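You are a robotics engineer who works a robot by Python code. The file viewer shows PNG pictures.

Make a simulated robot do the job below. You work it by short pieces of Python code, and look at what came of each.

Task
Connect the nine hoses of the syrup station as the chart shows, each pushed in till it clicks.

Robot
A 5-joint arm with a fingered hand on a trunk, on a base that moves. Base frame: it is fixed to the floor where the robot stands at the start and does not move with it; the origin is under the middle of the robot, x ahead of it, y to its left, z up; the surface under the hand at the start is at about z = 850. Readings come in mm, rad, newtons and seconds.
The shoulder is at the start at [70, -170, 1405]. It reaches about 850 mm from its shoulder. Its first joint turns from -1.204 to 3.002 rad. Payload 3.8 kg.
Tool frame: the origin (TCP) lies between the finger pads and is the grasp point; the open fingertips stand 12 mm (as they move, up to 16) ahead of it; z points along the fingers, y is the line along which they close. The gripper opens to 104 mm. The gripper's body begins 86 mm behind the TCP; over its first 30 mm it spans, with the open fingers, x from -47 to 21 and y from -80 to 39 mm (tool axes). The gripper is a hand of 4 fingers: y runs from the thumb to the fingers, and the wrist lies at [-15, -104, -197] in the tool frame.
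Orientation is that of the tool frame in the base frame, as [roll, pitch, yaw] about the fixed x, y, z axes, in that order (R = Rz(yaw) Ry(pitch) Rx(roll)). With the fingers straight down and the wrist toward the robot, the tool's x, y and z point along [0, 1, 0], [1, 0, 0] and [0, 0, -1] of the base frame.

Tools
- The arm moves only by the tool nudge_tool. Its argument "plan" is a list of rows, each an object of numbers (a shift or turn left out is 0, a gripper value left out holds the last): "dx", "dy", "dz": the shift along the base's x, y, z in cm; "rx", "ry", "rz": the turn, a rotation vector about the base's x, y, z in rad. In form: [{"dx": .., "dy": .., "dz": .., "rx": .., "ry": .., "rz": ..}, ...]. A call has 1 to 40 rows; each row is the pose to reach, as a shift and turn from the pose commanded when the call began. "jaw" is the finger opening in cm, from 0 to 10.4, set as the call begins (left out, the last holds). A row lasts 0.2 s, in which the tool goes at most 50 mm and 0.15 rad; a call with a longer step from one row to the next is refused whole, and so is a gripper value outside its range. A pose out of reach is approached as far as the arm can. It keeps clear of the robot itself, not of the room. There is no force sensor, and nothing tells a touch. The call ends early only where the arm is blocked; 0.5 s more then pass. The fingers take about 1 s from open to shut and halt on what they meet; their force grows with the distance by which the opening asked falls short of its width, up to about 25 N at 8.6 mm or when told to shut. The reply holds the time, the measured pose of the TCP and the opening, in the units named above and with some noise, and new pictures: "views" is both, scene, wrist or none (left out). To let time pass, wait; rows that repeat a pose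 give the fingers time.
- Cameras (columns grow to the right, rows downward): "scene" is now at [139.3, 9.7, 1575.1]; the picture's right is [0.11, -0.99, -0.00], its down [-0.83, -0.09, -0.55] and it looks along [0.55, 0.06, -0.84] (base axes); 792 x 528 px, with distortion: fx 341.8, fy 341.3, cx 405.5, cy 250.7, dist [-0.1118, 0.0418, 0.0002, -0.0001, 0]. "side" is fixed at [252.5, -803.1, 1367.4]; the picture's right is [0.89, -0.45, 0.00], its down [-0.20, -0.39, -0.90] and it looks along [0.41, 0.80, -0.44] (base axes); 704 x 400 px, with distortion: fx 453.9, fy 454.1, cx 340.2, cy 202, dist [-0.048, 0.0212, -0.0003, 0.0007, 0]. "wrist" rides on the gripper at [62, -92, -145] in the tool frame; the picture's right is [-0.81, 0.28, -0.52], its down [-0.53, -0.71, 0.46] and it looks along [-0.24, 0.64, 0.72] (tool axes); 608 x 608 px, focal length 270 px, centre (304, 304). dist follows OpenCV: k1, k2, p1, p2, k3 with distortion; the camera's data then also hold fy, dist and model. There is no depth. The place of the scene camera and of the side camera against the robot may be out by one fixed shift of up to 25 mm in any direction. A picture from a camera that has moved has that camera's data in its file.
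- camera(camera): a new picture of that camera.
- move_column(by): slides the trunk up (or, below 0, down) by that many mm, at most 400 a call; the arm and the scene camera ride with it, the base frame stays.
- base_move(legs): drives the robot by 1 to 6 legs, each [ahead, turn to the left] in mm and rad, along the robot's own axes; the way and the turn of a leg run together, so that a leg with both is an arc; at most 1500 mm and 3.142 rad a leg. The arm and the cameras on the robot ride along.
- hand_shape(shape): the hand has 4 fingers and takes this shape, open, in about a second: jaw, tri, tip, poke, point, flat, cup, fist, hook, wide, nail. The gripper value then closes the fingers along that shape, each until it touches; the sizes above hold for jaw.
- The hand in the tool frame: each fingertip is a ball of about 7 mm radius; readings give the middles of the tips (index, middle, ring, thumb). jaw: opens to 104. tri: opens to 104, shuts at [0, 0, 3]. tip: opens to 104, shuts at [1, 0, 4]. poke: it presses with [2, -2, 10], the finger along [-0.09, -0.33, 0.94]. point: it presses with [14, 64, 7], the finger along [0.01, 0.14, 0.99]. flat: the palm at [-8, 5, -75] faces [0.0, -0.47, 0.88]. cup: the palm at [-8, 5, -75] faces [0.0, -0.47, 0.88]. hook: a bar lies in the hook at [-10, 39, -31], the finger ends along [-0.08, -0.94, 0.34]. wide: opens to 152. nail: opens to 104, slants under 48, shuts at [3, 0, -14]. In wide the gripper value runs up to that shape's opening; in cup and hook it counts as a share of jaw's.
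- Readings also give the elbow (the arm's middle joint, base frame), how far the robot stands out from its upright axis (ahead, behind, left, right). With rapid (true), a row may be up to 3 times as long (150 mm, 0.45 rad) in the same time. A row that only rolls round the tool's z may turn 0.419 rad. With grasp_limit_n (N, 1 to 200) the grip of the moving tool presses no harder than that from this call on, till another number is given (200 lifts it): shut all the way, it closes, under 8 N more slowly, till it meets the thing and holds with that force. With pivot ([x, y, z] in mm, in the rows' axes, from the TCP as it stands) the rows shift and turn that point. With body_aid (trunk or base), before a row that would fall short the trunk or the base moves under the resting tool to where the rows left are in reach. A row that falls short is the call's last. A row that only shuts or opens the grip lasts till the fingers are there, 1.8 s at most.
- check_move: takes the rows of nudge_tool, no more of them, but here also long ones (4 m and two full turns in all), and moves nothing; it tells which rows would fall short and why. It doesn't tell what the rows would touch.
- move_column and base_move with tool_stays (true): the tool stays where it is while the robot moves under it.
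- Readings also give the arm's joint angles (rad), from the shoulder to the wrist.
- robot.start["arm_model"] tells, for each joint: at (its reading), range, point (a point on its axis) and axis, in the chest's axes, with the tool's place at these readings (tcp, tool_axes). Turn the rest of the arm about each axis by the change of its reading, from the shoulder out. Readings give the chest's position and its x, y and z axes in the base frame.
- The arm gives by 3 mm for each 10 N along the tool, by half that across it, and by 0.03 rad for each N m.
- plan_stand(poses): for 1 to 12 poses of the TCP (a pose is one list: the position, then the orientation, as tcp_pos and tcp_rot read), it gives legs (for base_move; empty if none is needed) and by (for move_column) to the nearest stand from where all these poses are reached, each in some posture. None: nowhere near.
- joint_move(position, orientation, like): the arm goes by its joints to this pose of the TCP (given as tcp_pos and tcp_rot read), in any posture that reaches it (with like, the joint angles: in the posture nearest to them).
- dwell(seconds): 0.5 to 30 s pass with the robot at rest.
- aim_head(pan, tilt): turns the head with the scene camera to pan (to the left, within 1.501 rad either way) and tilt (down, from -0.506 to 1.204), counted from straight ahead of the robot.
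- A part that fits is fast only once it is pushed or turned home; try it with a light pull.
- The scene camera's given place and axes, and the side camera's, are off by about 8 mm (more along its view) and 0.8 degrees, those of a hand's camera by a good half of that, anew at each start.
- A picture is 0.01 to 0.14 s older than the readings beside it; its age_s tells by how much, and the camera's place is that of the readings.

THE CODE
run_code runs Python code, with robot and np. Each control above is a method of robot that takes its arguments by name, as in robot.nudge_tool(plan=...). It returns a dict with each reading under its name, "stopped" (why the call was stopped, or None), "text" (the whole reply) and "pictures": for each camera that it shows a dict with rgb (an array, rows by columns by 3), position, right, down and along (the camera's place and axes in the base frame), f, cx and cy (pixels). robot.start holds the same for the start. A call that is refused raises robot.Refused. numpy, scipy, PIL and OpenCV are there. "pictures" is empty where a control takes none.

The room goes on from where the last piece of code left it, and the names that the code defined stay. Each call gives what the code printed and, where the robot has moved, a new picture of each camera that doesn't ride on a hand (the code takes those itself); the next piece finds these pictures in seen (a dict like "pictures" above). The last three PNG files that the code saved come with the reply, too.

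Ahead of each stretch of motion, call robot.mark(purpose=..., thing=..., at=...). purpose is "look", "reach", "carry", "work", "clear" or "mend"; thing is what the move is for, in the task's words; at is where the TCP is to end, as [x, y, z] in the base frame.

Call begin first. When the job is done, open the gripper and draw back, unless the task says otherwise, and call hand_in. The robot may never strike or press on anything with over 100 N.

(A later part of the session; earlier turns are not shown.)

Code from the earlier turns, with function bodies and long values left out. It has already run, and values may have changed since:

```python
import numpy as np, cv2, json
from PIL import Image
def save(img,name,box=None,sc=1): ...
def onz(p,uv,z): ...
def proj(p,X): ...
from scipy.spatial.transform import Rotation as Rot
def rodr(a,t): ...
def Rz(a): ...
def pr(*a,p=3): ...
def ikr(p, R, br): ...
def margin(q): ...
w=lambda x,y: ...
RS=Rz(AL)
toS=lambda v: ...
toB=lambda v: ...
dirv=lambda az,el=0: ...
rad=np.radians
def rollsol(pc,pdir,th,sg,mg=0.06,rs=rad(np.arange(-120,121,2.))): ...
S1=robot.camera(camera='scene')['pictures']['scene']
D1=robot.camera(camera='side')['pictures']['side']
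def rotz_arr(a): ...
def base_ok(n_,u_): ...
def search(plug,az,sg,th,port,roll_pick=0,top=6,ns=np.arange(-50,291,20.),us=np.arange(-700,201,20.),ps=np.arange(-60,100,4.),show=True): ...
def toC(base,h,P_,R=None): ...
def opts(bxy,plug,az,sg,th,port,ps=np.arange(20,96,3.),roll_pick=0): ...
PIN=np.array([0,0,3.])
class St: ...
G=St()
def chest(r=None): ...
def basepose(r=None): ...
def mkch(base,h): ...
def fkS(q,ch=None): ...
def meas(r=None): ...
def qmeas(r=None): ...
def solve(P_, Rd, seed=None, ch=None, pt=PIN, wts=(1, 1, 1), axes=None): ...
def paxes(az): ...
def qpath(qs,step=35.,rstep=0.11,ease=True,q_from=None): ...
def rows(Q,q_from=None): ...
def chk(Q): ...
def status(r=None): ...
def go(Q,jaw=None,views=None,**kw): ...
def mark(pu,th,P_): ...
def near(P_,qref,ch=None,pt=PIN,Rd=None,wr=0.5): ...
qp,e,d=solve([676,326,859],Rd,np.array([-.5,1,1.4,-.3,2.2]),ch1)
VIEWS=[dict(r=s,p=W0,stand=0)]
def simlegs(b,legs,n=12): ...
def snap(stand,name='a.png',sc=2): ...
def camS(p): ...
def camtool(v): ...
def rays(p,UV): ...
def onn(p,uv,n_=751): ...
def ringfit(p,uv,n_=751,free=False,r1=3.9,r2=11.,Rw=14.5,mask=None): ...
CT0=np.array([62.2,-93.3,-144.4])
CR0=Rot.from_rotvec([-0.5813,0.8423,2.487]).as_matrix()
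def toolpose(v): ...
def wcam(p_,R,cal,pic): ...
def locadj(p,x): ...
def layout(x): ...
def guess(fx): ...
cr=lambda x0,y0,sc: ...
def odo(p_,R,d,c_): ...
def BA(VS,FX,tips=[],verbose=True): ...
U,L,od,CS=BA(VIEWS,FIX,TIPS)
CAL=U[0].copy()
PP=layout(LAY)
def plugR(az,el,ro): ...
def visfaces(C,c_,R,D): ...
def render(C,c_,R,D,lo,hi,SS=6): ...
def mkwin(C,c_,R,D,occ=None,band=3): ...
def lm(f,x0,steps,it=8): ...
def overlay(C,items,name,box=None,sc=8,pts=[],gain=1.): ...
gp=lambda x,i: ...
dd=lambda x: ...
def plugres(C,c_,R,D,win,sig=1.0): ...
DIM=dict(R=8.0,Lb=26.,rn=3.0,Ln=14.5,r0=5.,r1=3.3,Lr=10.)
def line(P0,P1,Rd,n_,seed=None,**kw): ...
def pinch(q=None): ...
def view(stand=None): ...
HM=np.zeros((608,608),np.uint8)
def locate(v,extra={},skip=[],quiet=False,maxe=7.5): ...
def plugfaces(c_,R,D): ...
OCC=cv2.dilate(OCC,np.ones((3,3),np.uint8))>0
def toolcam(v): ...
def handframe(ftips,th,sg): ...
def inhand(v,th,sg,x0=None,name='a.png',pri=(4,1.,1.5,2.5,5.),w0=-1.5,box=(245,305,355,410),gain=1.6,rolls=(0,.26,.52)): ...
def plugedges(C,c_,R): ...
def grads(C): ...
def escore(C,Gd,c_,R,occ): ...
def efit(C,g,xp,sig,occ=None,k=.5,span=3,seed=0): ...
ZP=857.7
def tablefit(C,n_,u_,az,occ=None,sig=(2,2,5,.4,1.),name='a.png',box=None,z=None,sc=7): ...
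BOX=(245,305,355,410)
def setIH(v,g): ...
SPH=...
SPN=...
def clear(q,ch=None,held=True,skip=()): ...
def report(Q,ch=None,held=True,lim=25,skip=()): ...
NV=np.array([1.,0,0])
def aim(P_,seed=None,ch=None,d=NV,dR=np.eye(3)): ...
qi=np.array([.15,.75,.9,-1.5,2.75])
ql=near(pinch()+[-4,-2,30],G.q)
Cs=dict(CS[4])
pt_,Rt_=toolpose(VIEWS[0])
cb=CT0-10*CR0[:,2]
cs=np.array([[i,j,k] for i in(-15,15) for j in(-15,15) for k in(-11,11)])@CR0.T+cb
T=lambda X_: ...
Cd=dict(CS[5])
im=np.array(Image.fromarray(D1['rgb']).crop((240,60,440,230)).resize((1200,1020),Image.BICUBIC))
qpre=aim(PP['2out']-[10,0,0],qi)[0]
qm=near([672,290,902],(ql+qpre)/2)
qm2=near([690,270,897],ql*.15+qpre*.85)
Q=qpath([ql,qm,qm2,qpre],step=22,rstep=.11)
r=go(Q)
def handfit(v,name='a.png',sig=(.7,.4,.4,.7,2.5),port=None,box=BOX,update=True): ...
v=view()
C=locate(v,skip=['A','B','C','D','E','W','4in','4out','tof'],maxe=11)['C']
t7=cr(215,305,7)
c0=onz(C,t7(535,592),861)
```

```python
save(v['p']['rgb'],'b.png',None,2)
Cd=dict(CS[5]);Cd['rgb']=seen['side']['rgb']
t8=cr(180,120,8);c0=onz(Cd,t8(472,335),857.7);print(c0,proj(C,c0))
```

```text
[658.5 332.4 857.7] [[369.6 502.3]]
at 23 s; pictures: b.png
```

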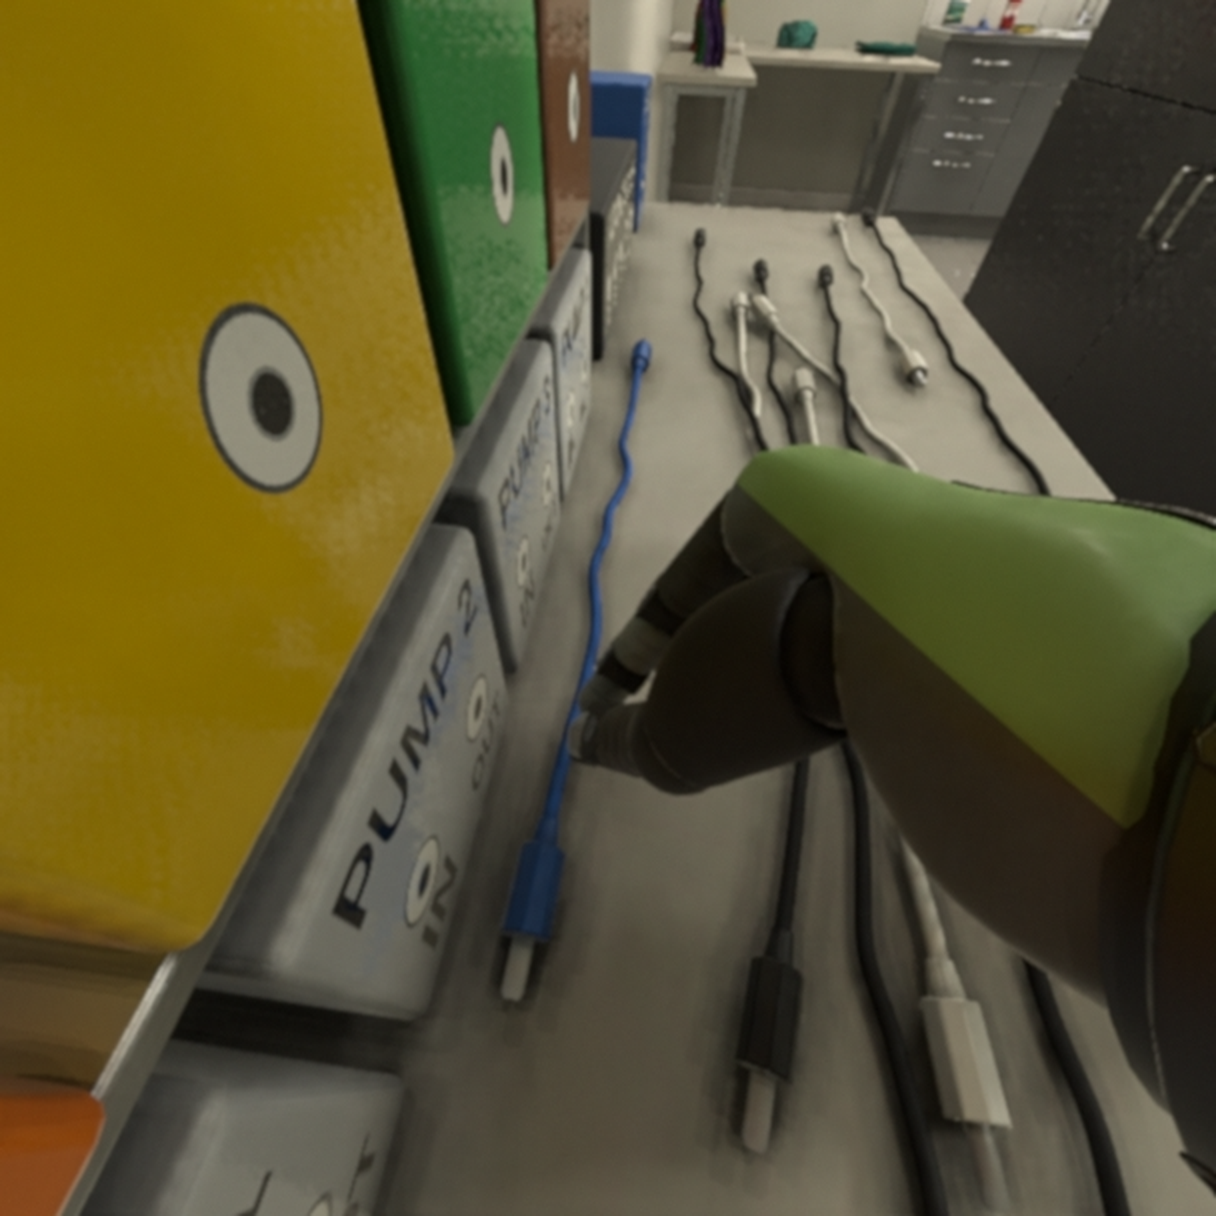

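```python
c0=onz(C,w(770,1020),ZP);c1=onz(C,w(757,1145),ZP);az=np.degrees(np.arctan2(*(c1-c0)[1::-1]));print(c0,az)
x,g=tablefit(C,c0[0],c0[1],az,None)
FTN=[[1.5,13,4.2],0,0,[-0.3,-13,2.7]]
def Rpick(az,th,sg,roll=0):
    m_,F=handframe(FTN,rad(th),sg)
    return plugR(rad(az),0,rad(roll))@F.T
def pickplan(x,th,sg,ch=None,seed=None,roll=0,z=855.2,back=0.5,hs=(45,30,15,5,0),quiet=False,wts=(1.5,.6,1.5)):
    Rd=Rpick(x[2],th,sg,roll);P_=np.array([x[0],x[1],z])-back*dirv(rad(x[2]));A=paxes(rad(x[2]))
    q,e,d=solve(P_,Rd,seed,ch,axes=A,wts=wts);qs=[q]
    for h in hs[::-1][1:]:
        qs.append(solve(P_+[0,0,h],Rd,qs[-1],ch,axes=A,wts=(1,.5,.7))[0])
    if not quiet: pr('pick q',q,'err roll,pitch,yaw',e.round(1),round(d,2),p=2)
    return qs[::-1]
qs=pickplan(x,35,1,seed=qp)
qm=near([675,300,915],(G.q+qs[0])/2)
Q1=qpath([qm,qs[0]],step=30);Q2=qpath(qs[1:],step=13,q_from=qs[0]);Q=np.vstack([Q1[:-1],Q2]);print(len(Q),chk(Q));report(Q,held=False)
```

```text
[650.1 334.8 857.7] 78.68085572108224
table fit [649.8 334.1  76.2 857.9   1.6   0.4] 379.1
pick q [-0.39  0.81  1.47 -0.81  2.15] err roll,pitch,yaw [ 3.2 -8.6  0.7] 0.17
20 every row is in reach
clear table/itip:-2@19 table/ttip:-1@19 table/idip:16@19 table/tip2:17@19 table/rpip:19@19 table/rdip:21@19 table/mpip:23@19 table/mdip:23@19 | margin 0.16
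at 23 s; pictures: scene, side, a.png
```

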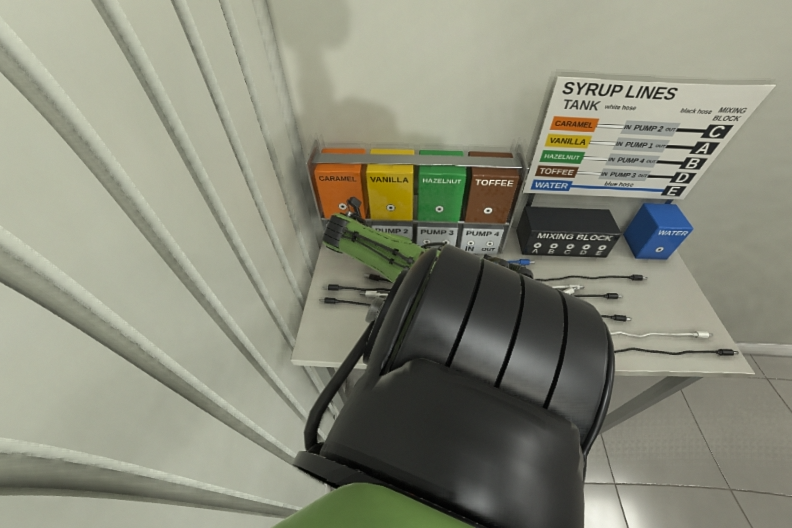

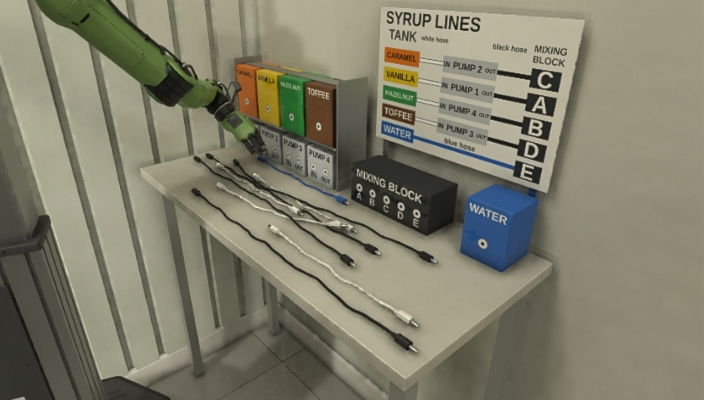

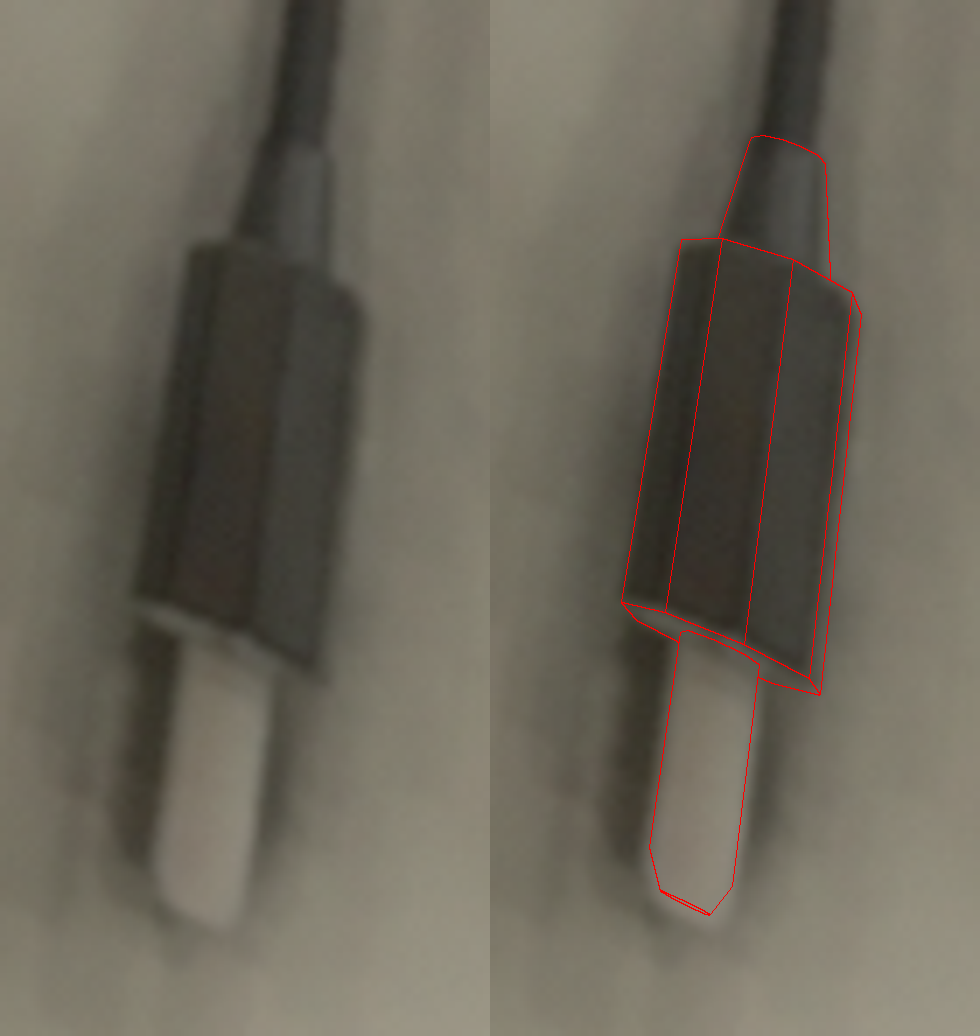

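```python
DIM.update(Ln=15.3,rn=3.1)
def sethand(th,sg):
    m_,F=handframe(FTN,rad(th),sg);G.c=m_+F[:,0]*.5;G.Rp=F;G.tip=G.c+28*F[:,0];G.ax=F[:,0];G.sg=sg
def insopts(port,ch,gaps=(-15,10,35)):
    # all roll solutions for the held (or nominal) plug
    rs=rad(np.arange(-100,101,3.));c_,Rc=ch;F=G.Rp.copy();yy=np.array([0,1.,0]);l=-G.sg*(yy-G.ax*(yy@G.ax));l/=np.linalg.norm(l);F=np.stack([G.ax,l,np.cross(G.ax,l)],1)
    Rw=np.array([rodr(NV,a_) for a_ in rs])@F.T;R=Rc.T@Rw;res_=[]
    for gp_ in gaps:
        p_=(PP[port]-[gp_,0,0]-Rw@G.tip-c_)@Rc;q,res,ok=ikr(p_,R,0);g=ok&(margin(q)>.05);o=[]
        for i in np.nonzero(g[:-1]&g[1:]&(res[:-1]*res[1:]<=0))[0]:
            t=res[i]/(res[i]-res[i+1]);o.append((np.degrees(rs[i]*(1-t)+rs[i+1]*t),q[i]*(1-t)+q[i+1]*t))
        res_.append(o)
    out=[]
    for ro,q in res_[0]:
        l=[ro];ql=q
        for o in res_[1:]:
            o=[a_ for a_ in o if np.abs(a_[1]-ql).max()<.4]
            if not o: break
            a_=min(o,key=lambda a_:np.abs(a_[1]-ql).max());l.append(a_[0]);ql=a_[1]
        if len(l)==len(gaps): out.append((np.round(l).astype(int).tolist(),q))
    return out
def pickopts(x,th,sg,ch,roll=0,ths=None):
    # tilt values that are exactly reachable with the given roll
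    ths=np.arange(th-25,th+26,2.5) if ths is None else ths;c_,Rc=ch
    Rw=np.array([Rpick(x[2],t_,sg,roll) for t_ in ths]);p_=(np.array([x[0],x[1],856])-Rw@PIN-c_)@Rc;q,res,ok=ikr(p_,Rc.T@Rw,0);g=ok&(margin(q)>.08);o=[]
    for i in np.nonzero(g[:-1]&g[1:]&(res[:-1]*res[1:]<=0))[0]:
        t=res[i]/(res[i]-res[i+1]);o.append((ths[i]*(1-t)+ths[i+1]*t,q[i]*(1-t)+q[i+1]*t))
    return o
def scan(x,th,sg,port,pss=None,hs=None,bxy=None,roll=0,tol=6):
    b0,h0=basepose();sethand(th,sg);bxy=b0[:2] if bxy is None else bxy
    for ps_ in ([np.degrees(b0[2])] if pss is None else pss):
        for h in ([h0] if hs is None else hs):
            ch=mkch([*bxy,rad(ps_)],h);o=[a_ for a_ in pickopts(x,th,sg,ch,roll) if abs(a_[0]-th)<tol]
            if o: print('ps %.1f h %d'%(ps_,h),[(round(a_[0],1),a_[1].round(1).tolist()) for a_ in o],'ins',[(a_[0],a_[1].round(1).tolist()) for a_ in insopts(port,ch)] if port else '')
scan(x,36,1,'2out',pss=np.arange(50,80,1.));scan(x,36,1,'2out',hs=np.arange(1250,1486,15))
```

```text
ps 70.9 h 1295 [(np.float64(32.1), [-0.7, 1.3, 1.8, -1.0, 2.7])] ins []
ps 70.9 h 1310 [(np.float64(31.1), [-0.7, 1.1, 1.8, -1.0, 2.6])] ins []
at 23 s; pictures: none, as the robot has not moved
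```

```python
def resmap(x,th,sg,port=None,pss=np.arange(30,91,4.),hs=np.arange(1244,1486,40.),bxy=None,roll=0):
    b0,h0=basepose();bxy=b0[:2] if bxy is None else bxy;Rw=Rpick(x[2],th,sg,roll);sethand(th,sg)
    print('      '+''.join('%9d'%p_ for p_ in pss))
    for h in hs:
        l=''
        for ps_ in pss:
            c_,Rc=mkch([*bxy,rad(ps_)],h);q,res,ok=ikr((np.array([x[0],x[1],856])-Rw@PIN-c_)@Rc,Rc.T@Rw,0)
            a_='%4.1f'%np.degrees(res) if ok and margin(q)>.08 else '   .'
            o=insopts(port,(c_,Rc)) if port else []
            l+=' %5s/%-3s'%(a_,min([a_[0][0] for a_ in o],key=abs) if o else '.') if len(a_)>4 else ' %4s/%-3s'%(a_,min([a_[0][0] for a_ in o],key=abs) if o else '.')
        print('%5d '%h+l)
resmap(x,36,1,'2out',pss=np.arange(26,85,4.))
```

```text
26       30       34       38       42       46       50       54       58       62       66       70       74       78       82
 1244   7.0/49   5.4/46   3.7/42   1.9/38   0.1/34  -1.6/30  -3.1/.   -4.3/.   -4.7/.   -4.1/.   -0.9/.      ./.      ./.      ./.      ./.  
 1284   6.8/49   5.7/46   4.5/43   3.3/39   2.1/35   1.0/31   0.1/26  -0.6/21  -0.7/.   -0.3/.    1.0/.    3.3/.      ./.      ./.      ./.  
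 1324   6.7/50   6.0/47   5.2/44   4.4/40   3.7/36   3.1/32   2.7/28   2.5/23   2.6/17   3.0/12   4.0/6    5.4/.    7.2/.      ./.      ./.  
 1364   6.6/50   6.2/47   5.8/44   5.4/41   5.1/38   4.9/34   4.8/29   4.9/25   5.2/20   5.8/15   6.6/9    7.7/84   9.1/.   10.6/-8  12.2/-14
 1404   6.5/50   6.4/48   6.3/45   6.2/42   6.2/39   6.3/35   6.4/31   6.8/27   7.3/23   7.9/.    8.8/.    9.8/.   10.9/87  12.2/75  13.4/.  
 1444   6.5/51   6.5/49   6.6/46   6.8/44   7.0/41   7.3/37   7.7/34   8.2/30   8.8/.    9.6/.   10.5/.   11.4/.   12.5/.   13.6/.   14.7/80 
 1484   6.4/.    6.6/.    6.8/48   7.2/45   7.6/42   8.0/40   8.6/36   9.2/33  10.0/.   10.8/.   11.7/.   12.7/.   13.7/.   14.7/.   15.8/.
at 23 s; pictures: none, as the robot has not moved
```

```python
def restand(legs,h,pu,thing,held=False,dry=False,first='base'):
    b0,h0=basepose();bs=simlegs(b0,legs) if legs else np.array([b0]);h=h0 if h is None else h
    chs=([mkch(b_,h0) for b_ in bs]+[mkch(bs[-1],h)]) if first=='base' else ([mkch(b0,h0)]+[mkch(b_,h) for b_ in bs])
    best={}
    for ch in chs:
        for k,d in clear(dry if dry is not False else G.q,ch,held).items():
            if d.min()<best.get(k,(40,))[0]: best[k]=(round(float(d.min())),SPN[d.argmin()])
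    print('restand clear',best,'end',bs[-1][:2],round(np.degrees(bs[-1][2]),1))
    if dry is not False: return
    mark(pu,thing,fkS(G.q,chs[-1])[0])
    for what in (('base','col') if first=='base' else ('col','base')):
        if what=='base' and legs: G.r=robot.base_move(legs=[[float(a_),float(b_)] for a_,b_ in legs]);G.stand+=1
        elif what=='col' and abs(h-h0)>1: G.r=robot.move_column(by=float(h-h0))
        else: continue
        if G.r['stopped']: print(G.r['text']);break
    status()
b0,h0=basepose();ch=mkch([*b0[:2],rad(50)],1285)
qs=pickplan(x,36,1,ch,seed=np.array([-.3,.6,1.9,-1,1.5]))
Q=qpath([qs[0]],step=32);print(len(Q),chk(Q));report(Q,held=False)
legs=[[0,rad(50)-b0[2]]];restand(legs,1285,'','',dry=qs[0])
```

```text
pick q [-0.05  0.57  1.77 -1.01  1.66] err roll,pitch,yaw [ 0.1 -0.   0.1] 0.01
19 every row is in reach
clear left/itip:-20@18 left/ttip:-17@18 left/idip:-10@18 left/tip2:-5@18 left/imid:-3@18 left/ipip:3@18 left/mdip:9@18 left/tmid:10@18 left/cam:11@15 left/mpip:11@18 left/imcp:21@18 left/tbase:25@18 | margin 0.17
restand clear {'left': (-20, 'itip')} end [ 11.2 178.4] 50.0
at 23 s; pictures: scene, side
```

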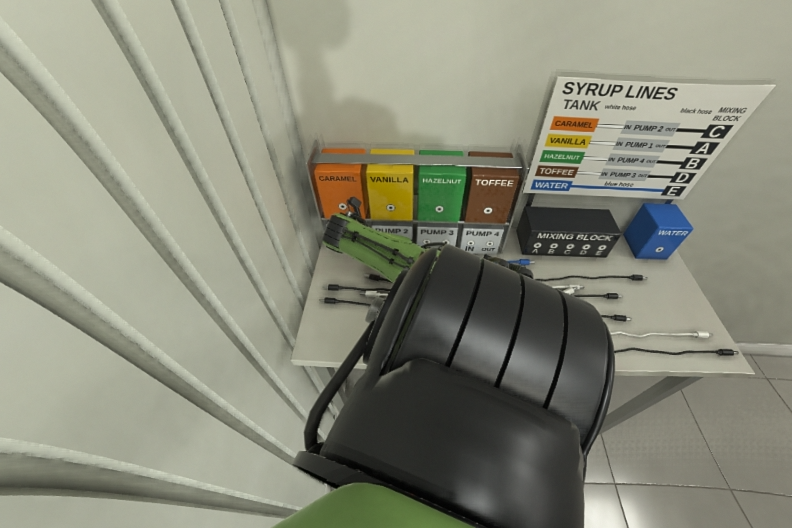

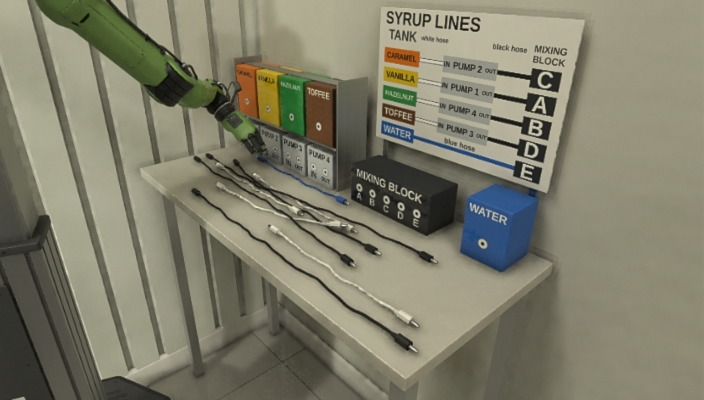

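```python
qh=near([660,190,925],(qs[0]+G.q)/2,ch)
Q=qpath([qh],step=32);print(len(Q),chk(Q));report(Q,held=False);restand(legs,1285,'','',dry=qh)
Q1=qpath([qs[0]],step=30,q_from=qh);Q2=qpath(qs[1:],step=13,q_from=qs[0]);Q3=np.vstack([Q1[:-1],Q2]);report(Q3,ch,held=False)
```

```text
11 every row is in reach
clear  | margin 0.14
restand clear {} end [ 11.2 178.4] 50.0
clear table/itip:-2@14 table/ttip:-2@14 table/rpip:12@14 table/rdip:13@14 table/tip2:13@14 table/idip:15@14 table/mpip:19@14 table/mdip:19@14 | margin 0.16
at 23 s; pictures: scene, side
```

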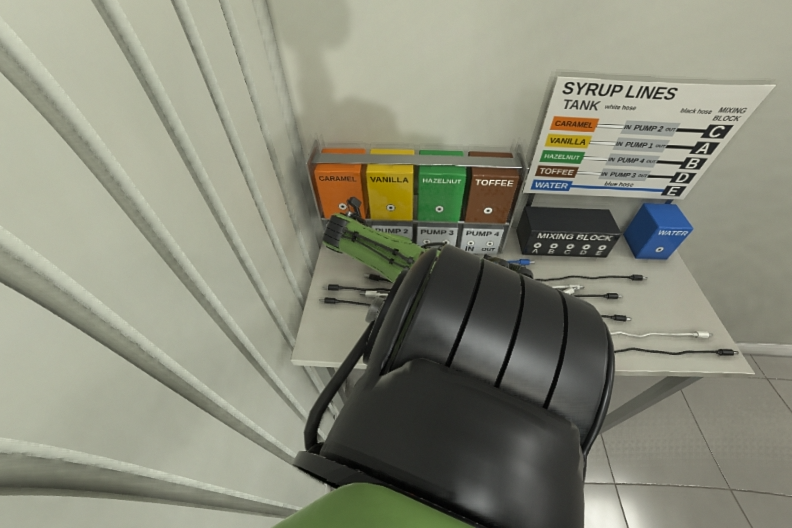

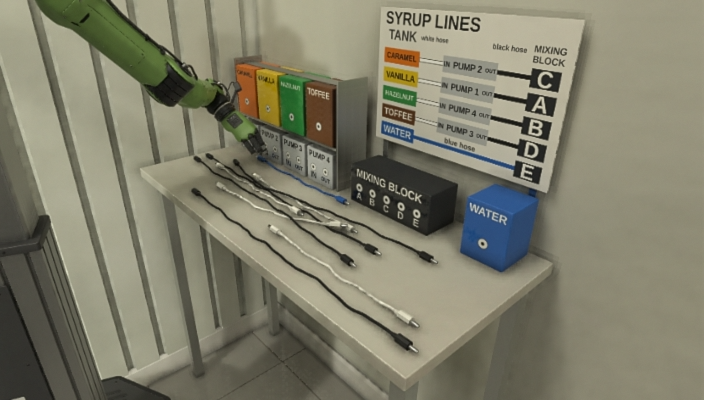

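```python
mark('mend','black hose, left plug',fkS(qh)[0]);go(Q,jaw=2.8)
restand(legs,1285,'mend','black hose, left plug')
v=locate(view(),skip=list('ABCDEW'),maxe=11)
xK=x
qs=pickplan(x,36,1,seed=qs[-1])
Q1=qpath([qs[0]],step=30);Q2=qpath(qs[1:],step=13,q_from=qs[0]);Q=np.vstack([Q1[:-1],Q2]);print(chk(Q))
mark('mend','black hose, left plug',fkS(Q[-1])[0]);r=go(Q);print(r['fingertips'])
v=locate(view(),skip=list('ABCDEW'),maxe=11);x,g=tablefit(v['C'],*x[:3],OCC,box=BOX)
```

```text
t 26.3 stop None pinch [ 610.6  420.5 1044.6] err [-2.3 -0.4  1. ] [-0.09  0.11  0.14] gap 25.7 dq [ 0.003 -0.002  0.007 -0.008 -0.004] base [ 11.1 178.4] 70.92 1403.7
restand clear {} end [ 11.1 178.4] 50.0
t 30.2 stop None pinch [658.4 190.5 926.6] err [-0.9  1.   1.1] [0.1  0.19 0.11] gap 25.7 dq [ 0.003 -0.004  0.005 -0.006 -0.004] base [ 10.5 177.9] 50.01 1285.4
rings ['2in', '2out', '3in', '3out', 'haz', '4in', '4out', 'tof'] res [-0.03 -0.02  0.03 -0.01  0.04  0.01  0.02  0.01 -0.02  0.02 -0.05  0.05 -0.01  0.01  0.01 -0.05] d [ 0.4  1.   0.1 -0.1  0.3 -0.2] pinch [658.9 191.  926. ] off [-0.4  1.4  0.6] [0.05 0.17 0.06]
pick q [-0.05  0.57  1.77 -1.01  1.66] err roll,pitch,yaw [ 0.1 -0.   0.1] 0.01
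every row is in reach
t 33.4 stop None pinch [648.2 336.  860. ] err [-1.4  3.5  3.9] [ 0.06 -0.17  0.35] gap 26.5 dq [ 0.003 -0.001  0.009 -0.008 -0.004] base [ 10.  176.6] 50.0 1285.5
[[0.0, 20.9, 4.3], [-9.5, -4.0, -47.4], [-25.0, -7.3, -55.4], [1.0, -20.7, 2.9]]
rings ['1in', '1out', '2in', '3in', '3out'] res [ 0.01 -0.02 -0.03 -0.    0.01  0.01 -0.03  0.01  0.02  0.  ] d [ 0.2  1.3  0.9  0.6 -0.4 -0.6] pinch [649.1 335.6 859.4] off [-0.5  3.   3.3] [ 0.09 -0.12  0.16]
table fit [650.4 334.   76.6 857.4  -0.4   0.2] 140.7
at 33 s; pictures: scene, side, a.png
```

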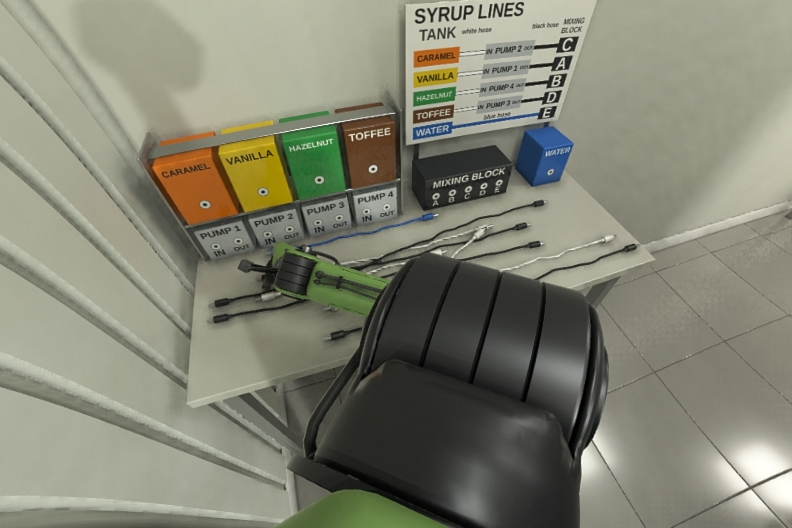

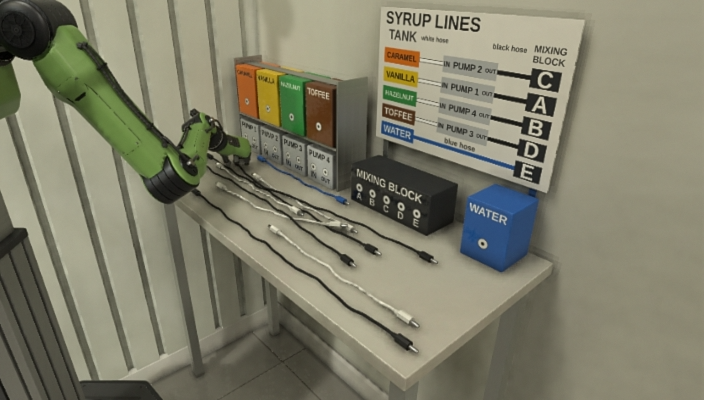

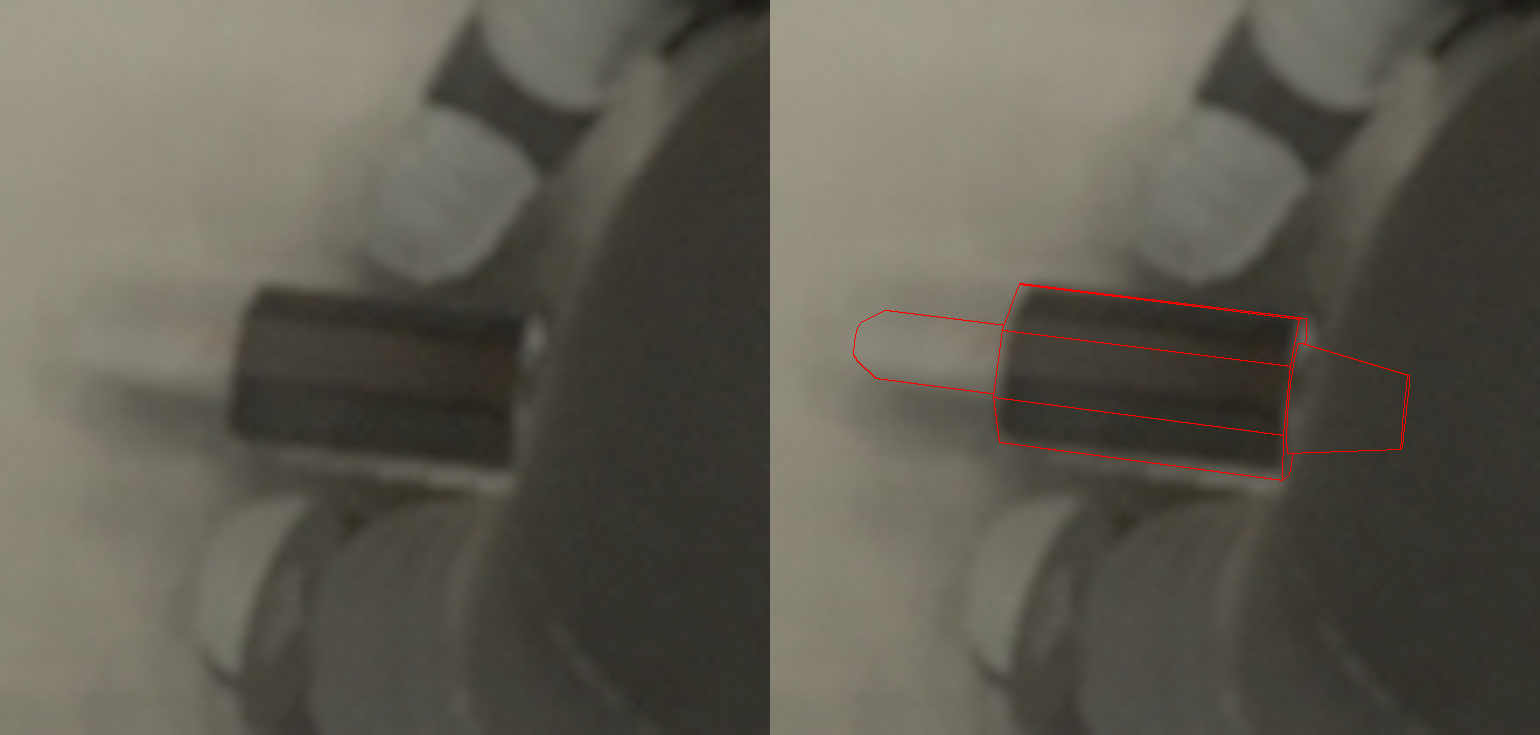

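```python
for l in G.log: print(l['time_s'],l['finger_gap'],l['fingertips'],l['chest position'],l['chest axes'][2])
save(seen['side']['rgb'],'b.png',(190,110,290,190),12);save(seen['scene']['rgb'],'c.png',(220,220,330,310),10)
Tp,TR=v['T']
for i in (0,3,1,2): print(Tp+TR@np.array(r['fingertips'][i]))
```

```text
4.1 31.4 [[1.5, 20.6, 4.3], [-8.9, -3.9, -46.6], [-25.2, -6.8, -55.4], [-0.2, -21.8, 2.9]] [-0.7, 0.5, 1403.8] [-0.0002, -0.0004, 1.0]
14.0 31.4 [[1.5, 20.6, 4.3], [-8.9, -3.9, -46.6], [-25.2, -6.8, -55.4], [-0.2, -21.8, 2.9]] [-33.1, 175.7, 1403.7] [0.0003, 0.0, 1.0]
15.5 31.4 [[1.5, 20.6, 4.3], [-8.9, -3.9, -46.6], [-25.2, -6.8, -55.4], [-0.2, -21.8, 2.9]] [-33.2, 175.6, 1403.8] [0.0003, 0.0, 1.0]
17.4 11.1 [[1.9, 12.4, 4.0], [-9.1, -3.9, -52.5], [-25.2, -5.8, -62.8], [-0.7, -10.7, 1.9]] [-33.4, 175.5, 1403.7] [0.0001, -0.0001, 1.0]
22.1 10.6 [[1.2, 10.8, 3.3], [-9.5, -2.4, -58.5], [-24.6, -4.0, -65.6], [-2.6, -11.1, 2.1]] [-33.1, 175.7, 1403.7] [0.0003, 0.0, 1.0]
26.3 25.7 [[0.0, 20.9, 4.3], [-9.5, -4.0, -47.4], [-25.0, -7.3, -55.4], [-0.1, -22.4, 2.5]] [-33.2, 175.6, 1403.7] [0.0002, 0.0, 1.0]
33.4 26.5 [[0.0, 20.9, 4.3], [-9.5, -4.0, -47.4], [-25.0, -7.3, -55.4], [1.0, -20.7, 2.9]] [-33.8, 173.6, 1285.5] [-0.0009, -0.0011, 1.0]
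[669.3 328.6 858.5]
[629.9 341.9 860. ]
[633.2 300.5 894.5]
[624.6 285.2 891.8]
at 33 s; pictures: b.png, c.png
```

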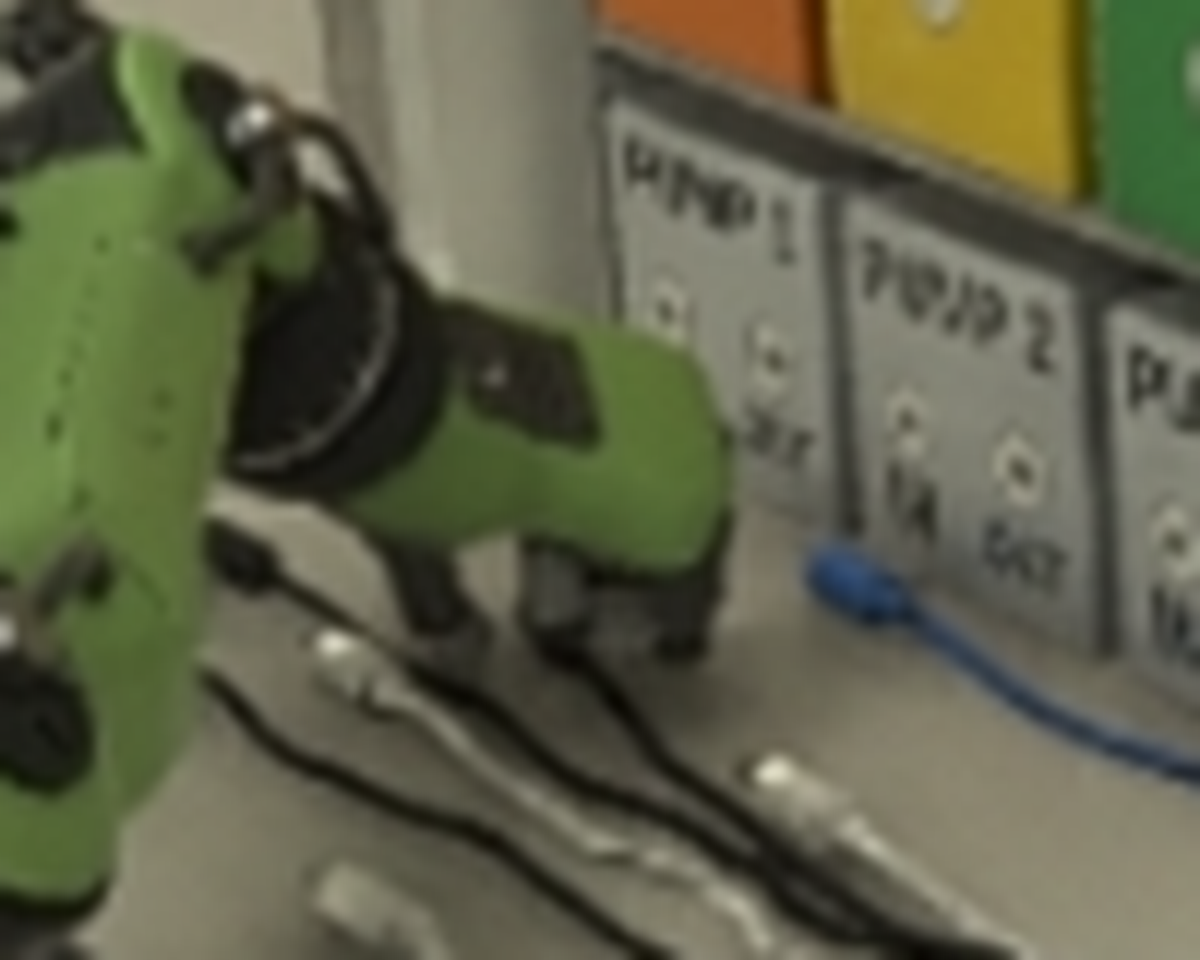

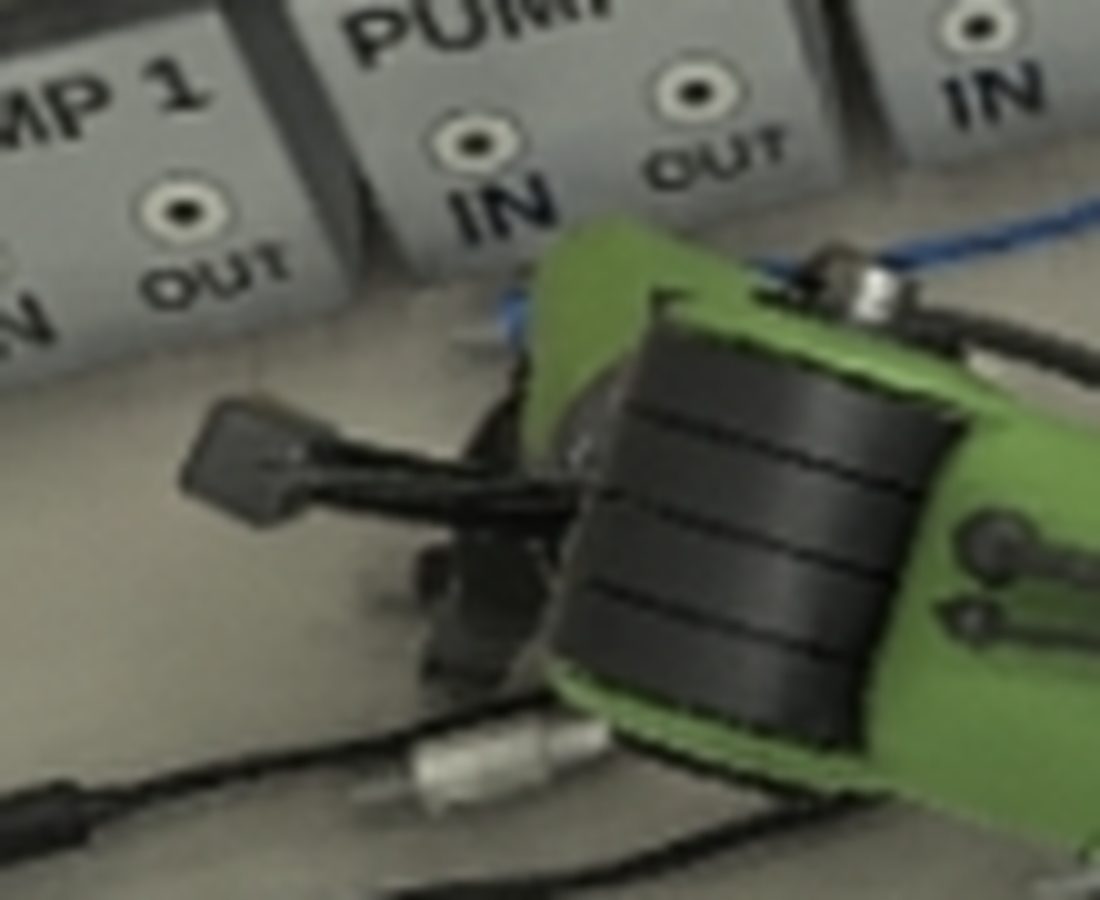

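```python
Rn=fkS(G.q)[1];q1=solve(pinch()+[.5,-1.,2.2],Rn)[0]
mark('mend','black hose, left plug',fkS(q1)[0]);r=go([q1],jaw=0,grasp_limit_n=6);print(r['fingertips'])
v=locate(view(),skip=list('ABCDEW'),maxe=11);x,g=tablefit(v['C'],*x[:3],OCC,box=BOX,sig=(2,2,5,.6,1.5))
setIH(v,g);G.sg=1
def inrep(r=None):
    m_,F=handframe((r or G.r)['fingertips'],np.arctan2(G.ax[2],abs(G.ax[0])),G.sg);ft=np.array((r or G.r)['fingertips'])
    pr('plug centre vs tips (fwd,left,up)',F.T@(G.c-m_),'yaw',round(np.degrees(F[:,1]@G.ax),1),'theta',round(np.degrees(np.arctan2(G.ax[2],abs(G.ax[0]))),1),'tip dist',np.linalg.norm(ft[0]-ft[3]).round(1),p=1)
inrep()
```

```text
t 34.0 stop None pinch [648.5 335.5 860. ] err [-2.4  4.3  2.8] [ 0.12 -0.07  0.38] gap 13.6 dq [ 0.001 -0.003  0.009 -0.007 -0.003] base [ 11.2 176.3] 50.01 1285.0
[[0.7, 14.7, 3.8], [-9.5, -4.0, -47.4], [-25.0, -7.3, -55.4], [1.5, -17.3, 2.7]]
rings ['1in', '1out', '2in', '3in', '3out'] res [ 0.   -0.02 -0.04  0.01  0.03  0.01 -0.02 -0.01  0.02  0.01] d [-0.7  1.5  0.6  0.8 -0.4 -0.2] pinch [648.8 335.1 859.4] off [-2.1  3.9  2.2] [ 0.09 -0.05  0.15]
table fit [648.5 334.9  78.1 857.1   0.    0.2] 187.8
plug centre vs tips (fwd,left,up) [-0.4 -0.7 -2.8] yaw 6.9 theta 36.0 tip dist 32.0
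at 34 s; pictures: scene, side, a.png
```

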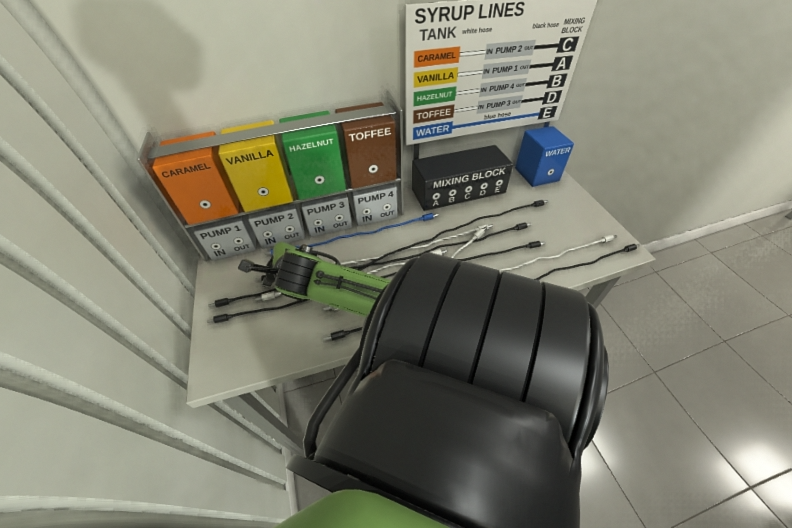

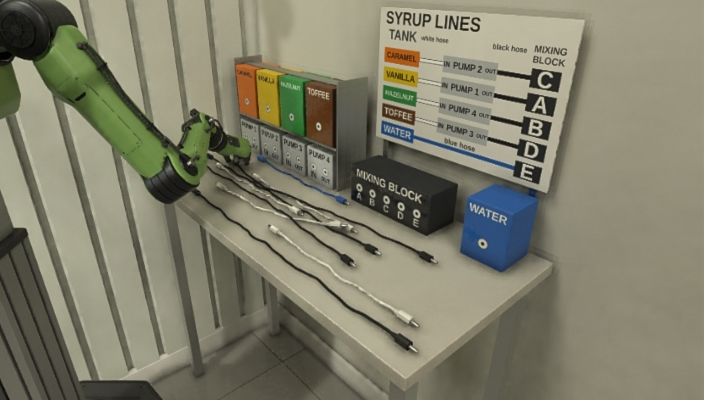

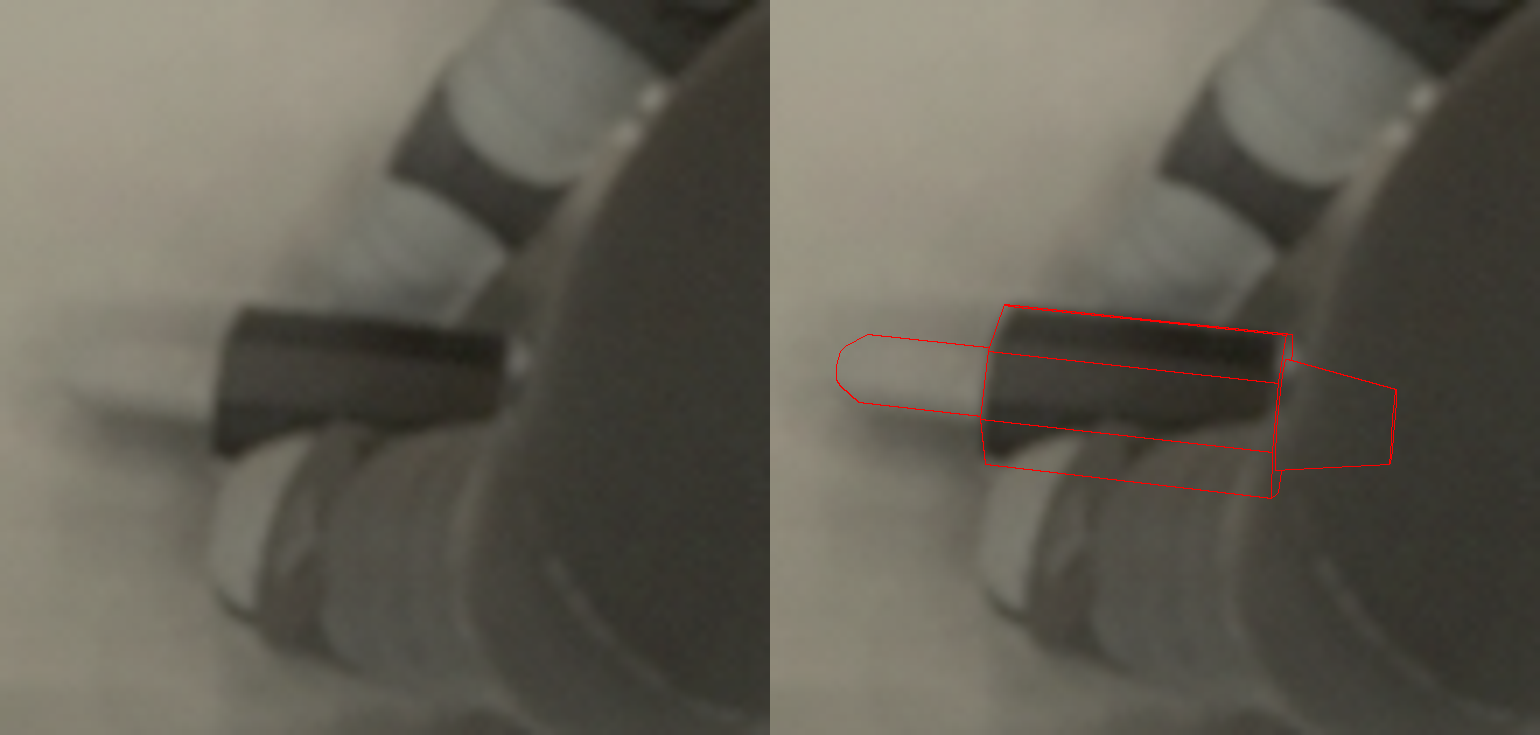

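```python
G.ch=(np.array([10.7,178.1,1285.4]),Rz(rad(50.01)))
def rawchest(r=None):
    r=r or G.r
    return toS(r['chest position']),RS.T@np.array(r['chest axes']).T
def chest(r=None):
    return G.ch if (r is None or r is G.r) else rawchest(r)
def toolpose(v):
    pf,Rf=fkS(v['q'],v.get('ch') or rawchest(v['r']));pm,Rm=meas(v['r']);pc=camS(v['p']);Rc=np.stack([pc['right'],pc['down'],pc['along']],1)@CR0.T;pk=pc['position']-Rc@CT0
    if 'ch' in v: return (pm+pk)/2,Rot.from_matrix([Rm,Rc]).mean().as_matrix()
    return (pf+pm+pk)/3,Rot.from_matrix([Rf,Rm,Rc]).mean().as_matrix()
def view():
    p=robot.camera(camera='wrist')['pictures']['wrist'];v=dict(r=G.r,p=p,stand=G.stand,q=G.q.copy(),obs={},ch=G.ch);VIEWS.append(v)
    v['T']=toolpose(v);v['C']=wcam(*v['T'],CAL,p);return v
ql=near(pinch()+[0,-3,30],G.q)
Q=qpath([ql],step=8);mark('mend','black hose, left plug',fkS(ql)[0]);r=go(Q);print(r['fingertips'])
v=locate(view(),skip=list('ABCDEW'),maxe=11);handfit(v,sig=(1.5,.8,.6,3,3));inrep()
```

```text
t 36.6 stop None pinch [649.6 330.6 887.1] err [-0.7  0.8 -0.2] [-0.07  0.21 -0.02] gap 8.7 dq [ 0.002 -0.003  0.005 -0.013 -0.003] base [ 10.7 178.1] 50.01 1285.4
[[1.1, 12.0, 3.8], [-7.6, -2.5, -53.1], [-24.8, -5.4, -60.4], [0.5, -15.3, 2.7]]
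rings ['1in', '1out', 'car', '2in', 'van', 'haz'] res [-0.02 -0.   -0.03 -0.01  0.04  0.03 -0.03  0.01 -0.01 -0.03  0.02  0.  ] d [ 0.2  0.3 -0.3  0.   0.4 -1.4] pinch [649.9 330.7 887.4] off [-0.4  0.9  0. ] [-0.11  0.29 -0.16]
in hand change [-0.3  0.1 -0.5 -3.4  0.1  0. ] 246 tip moved [-0.4 -1.6 -0.5]
plug centre vs tips (fwd,left,up) [-0.6 -0.8 -3.2] yaw 1.1 theta 36.1 tip dist 27.3
at 37 s; pictures: scene, side, a.png
```

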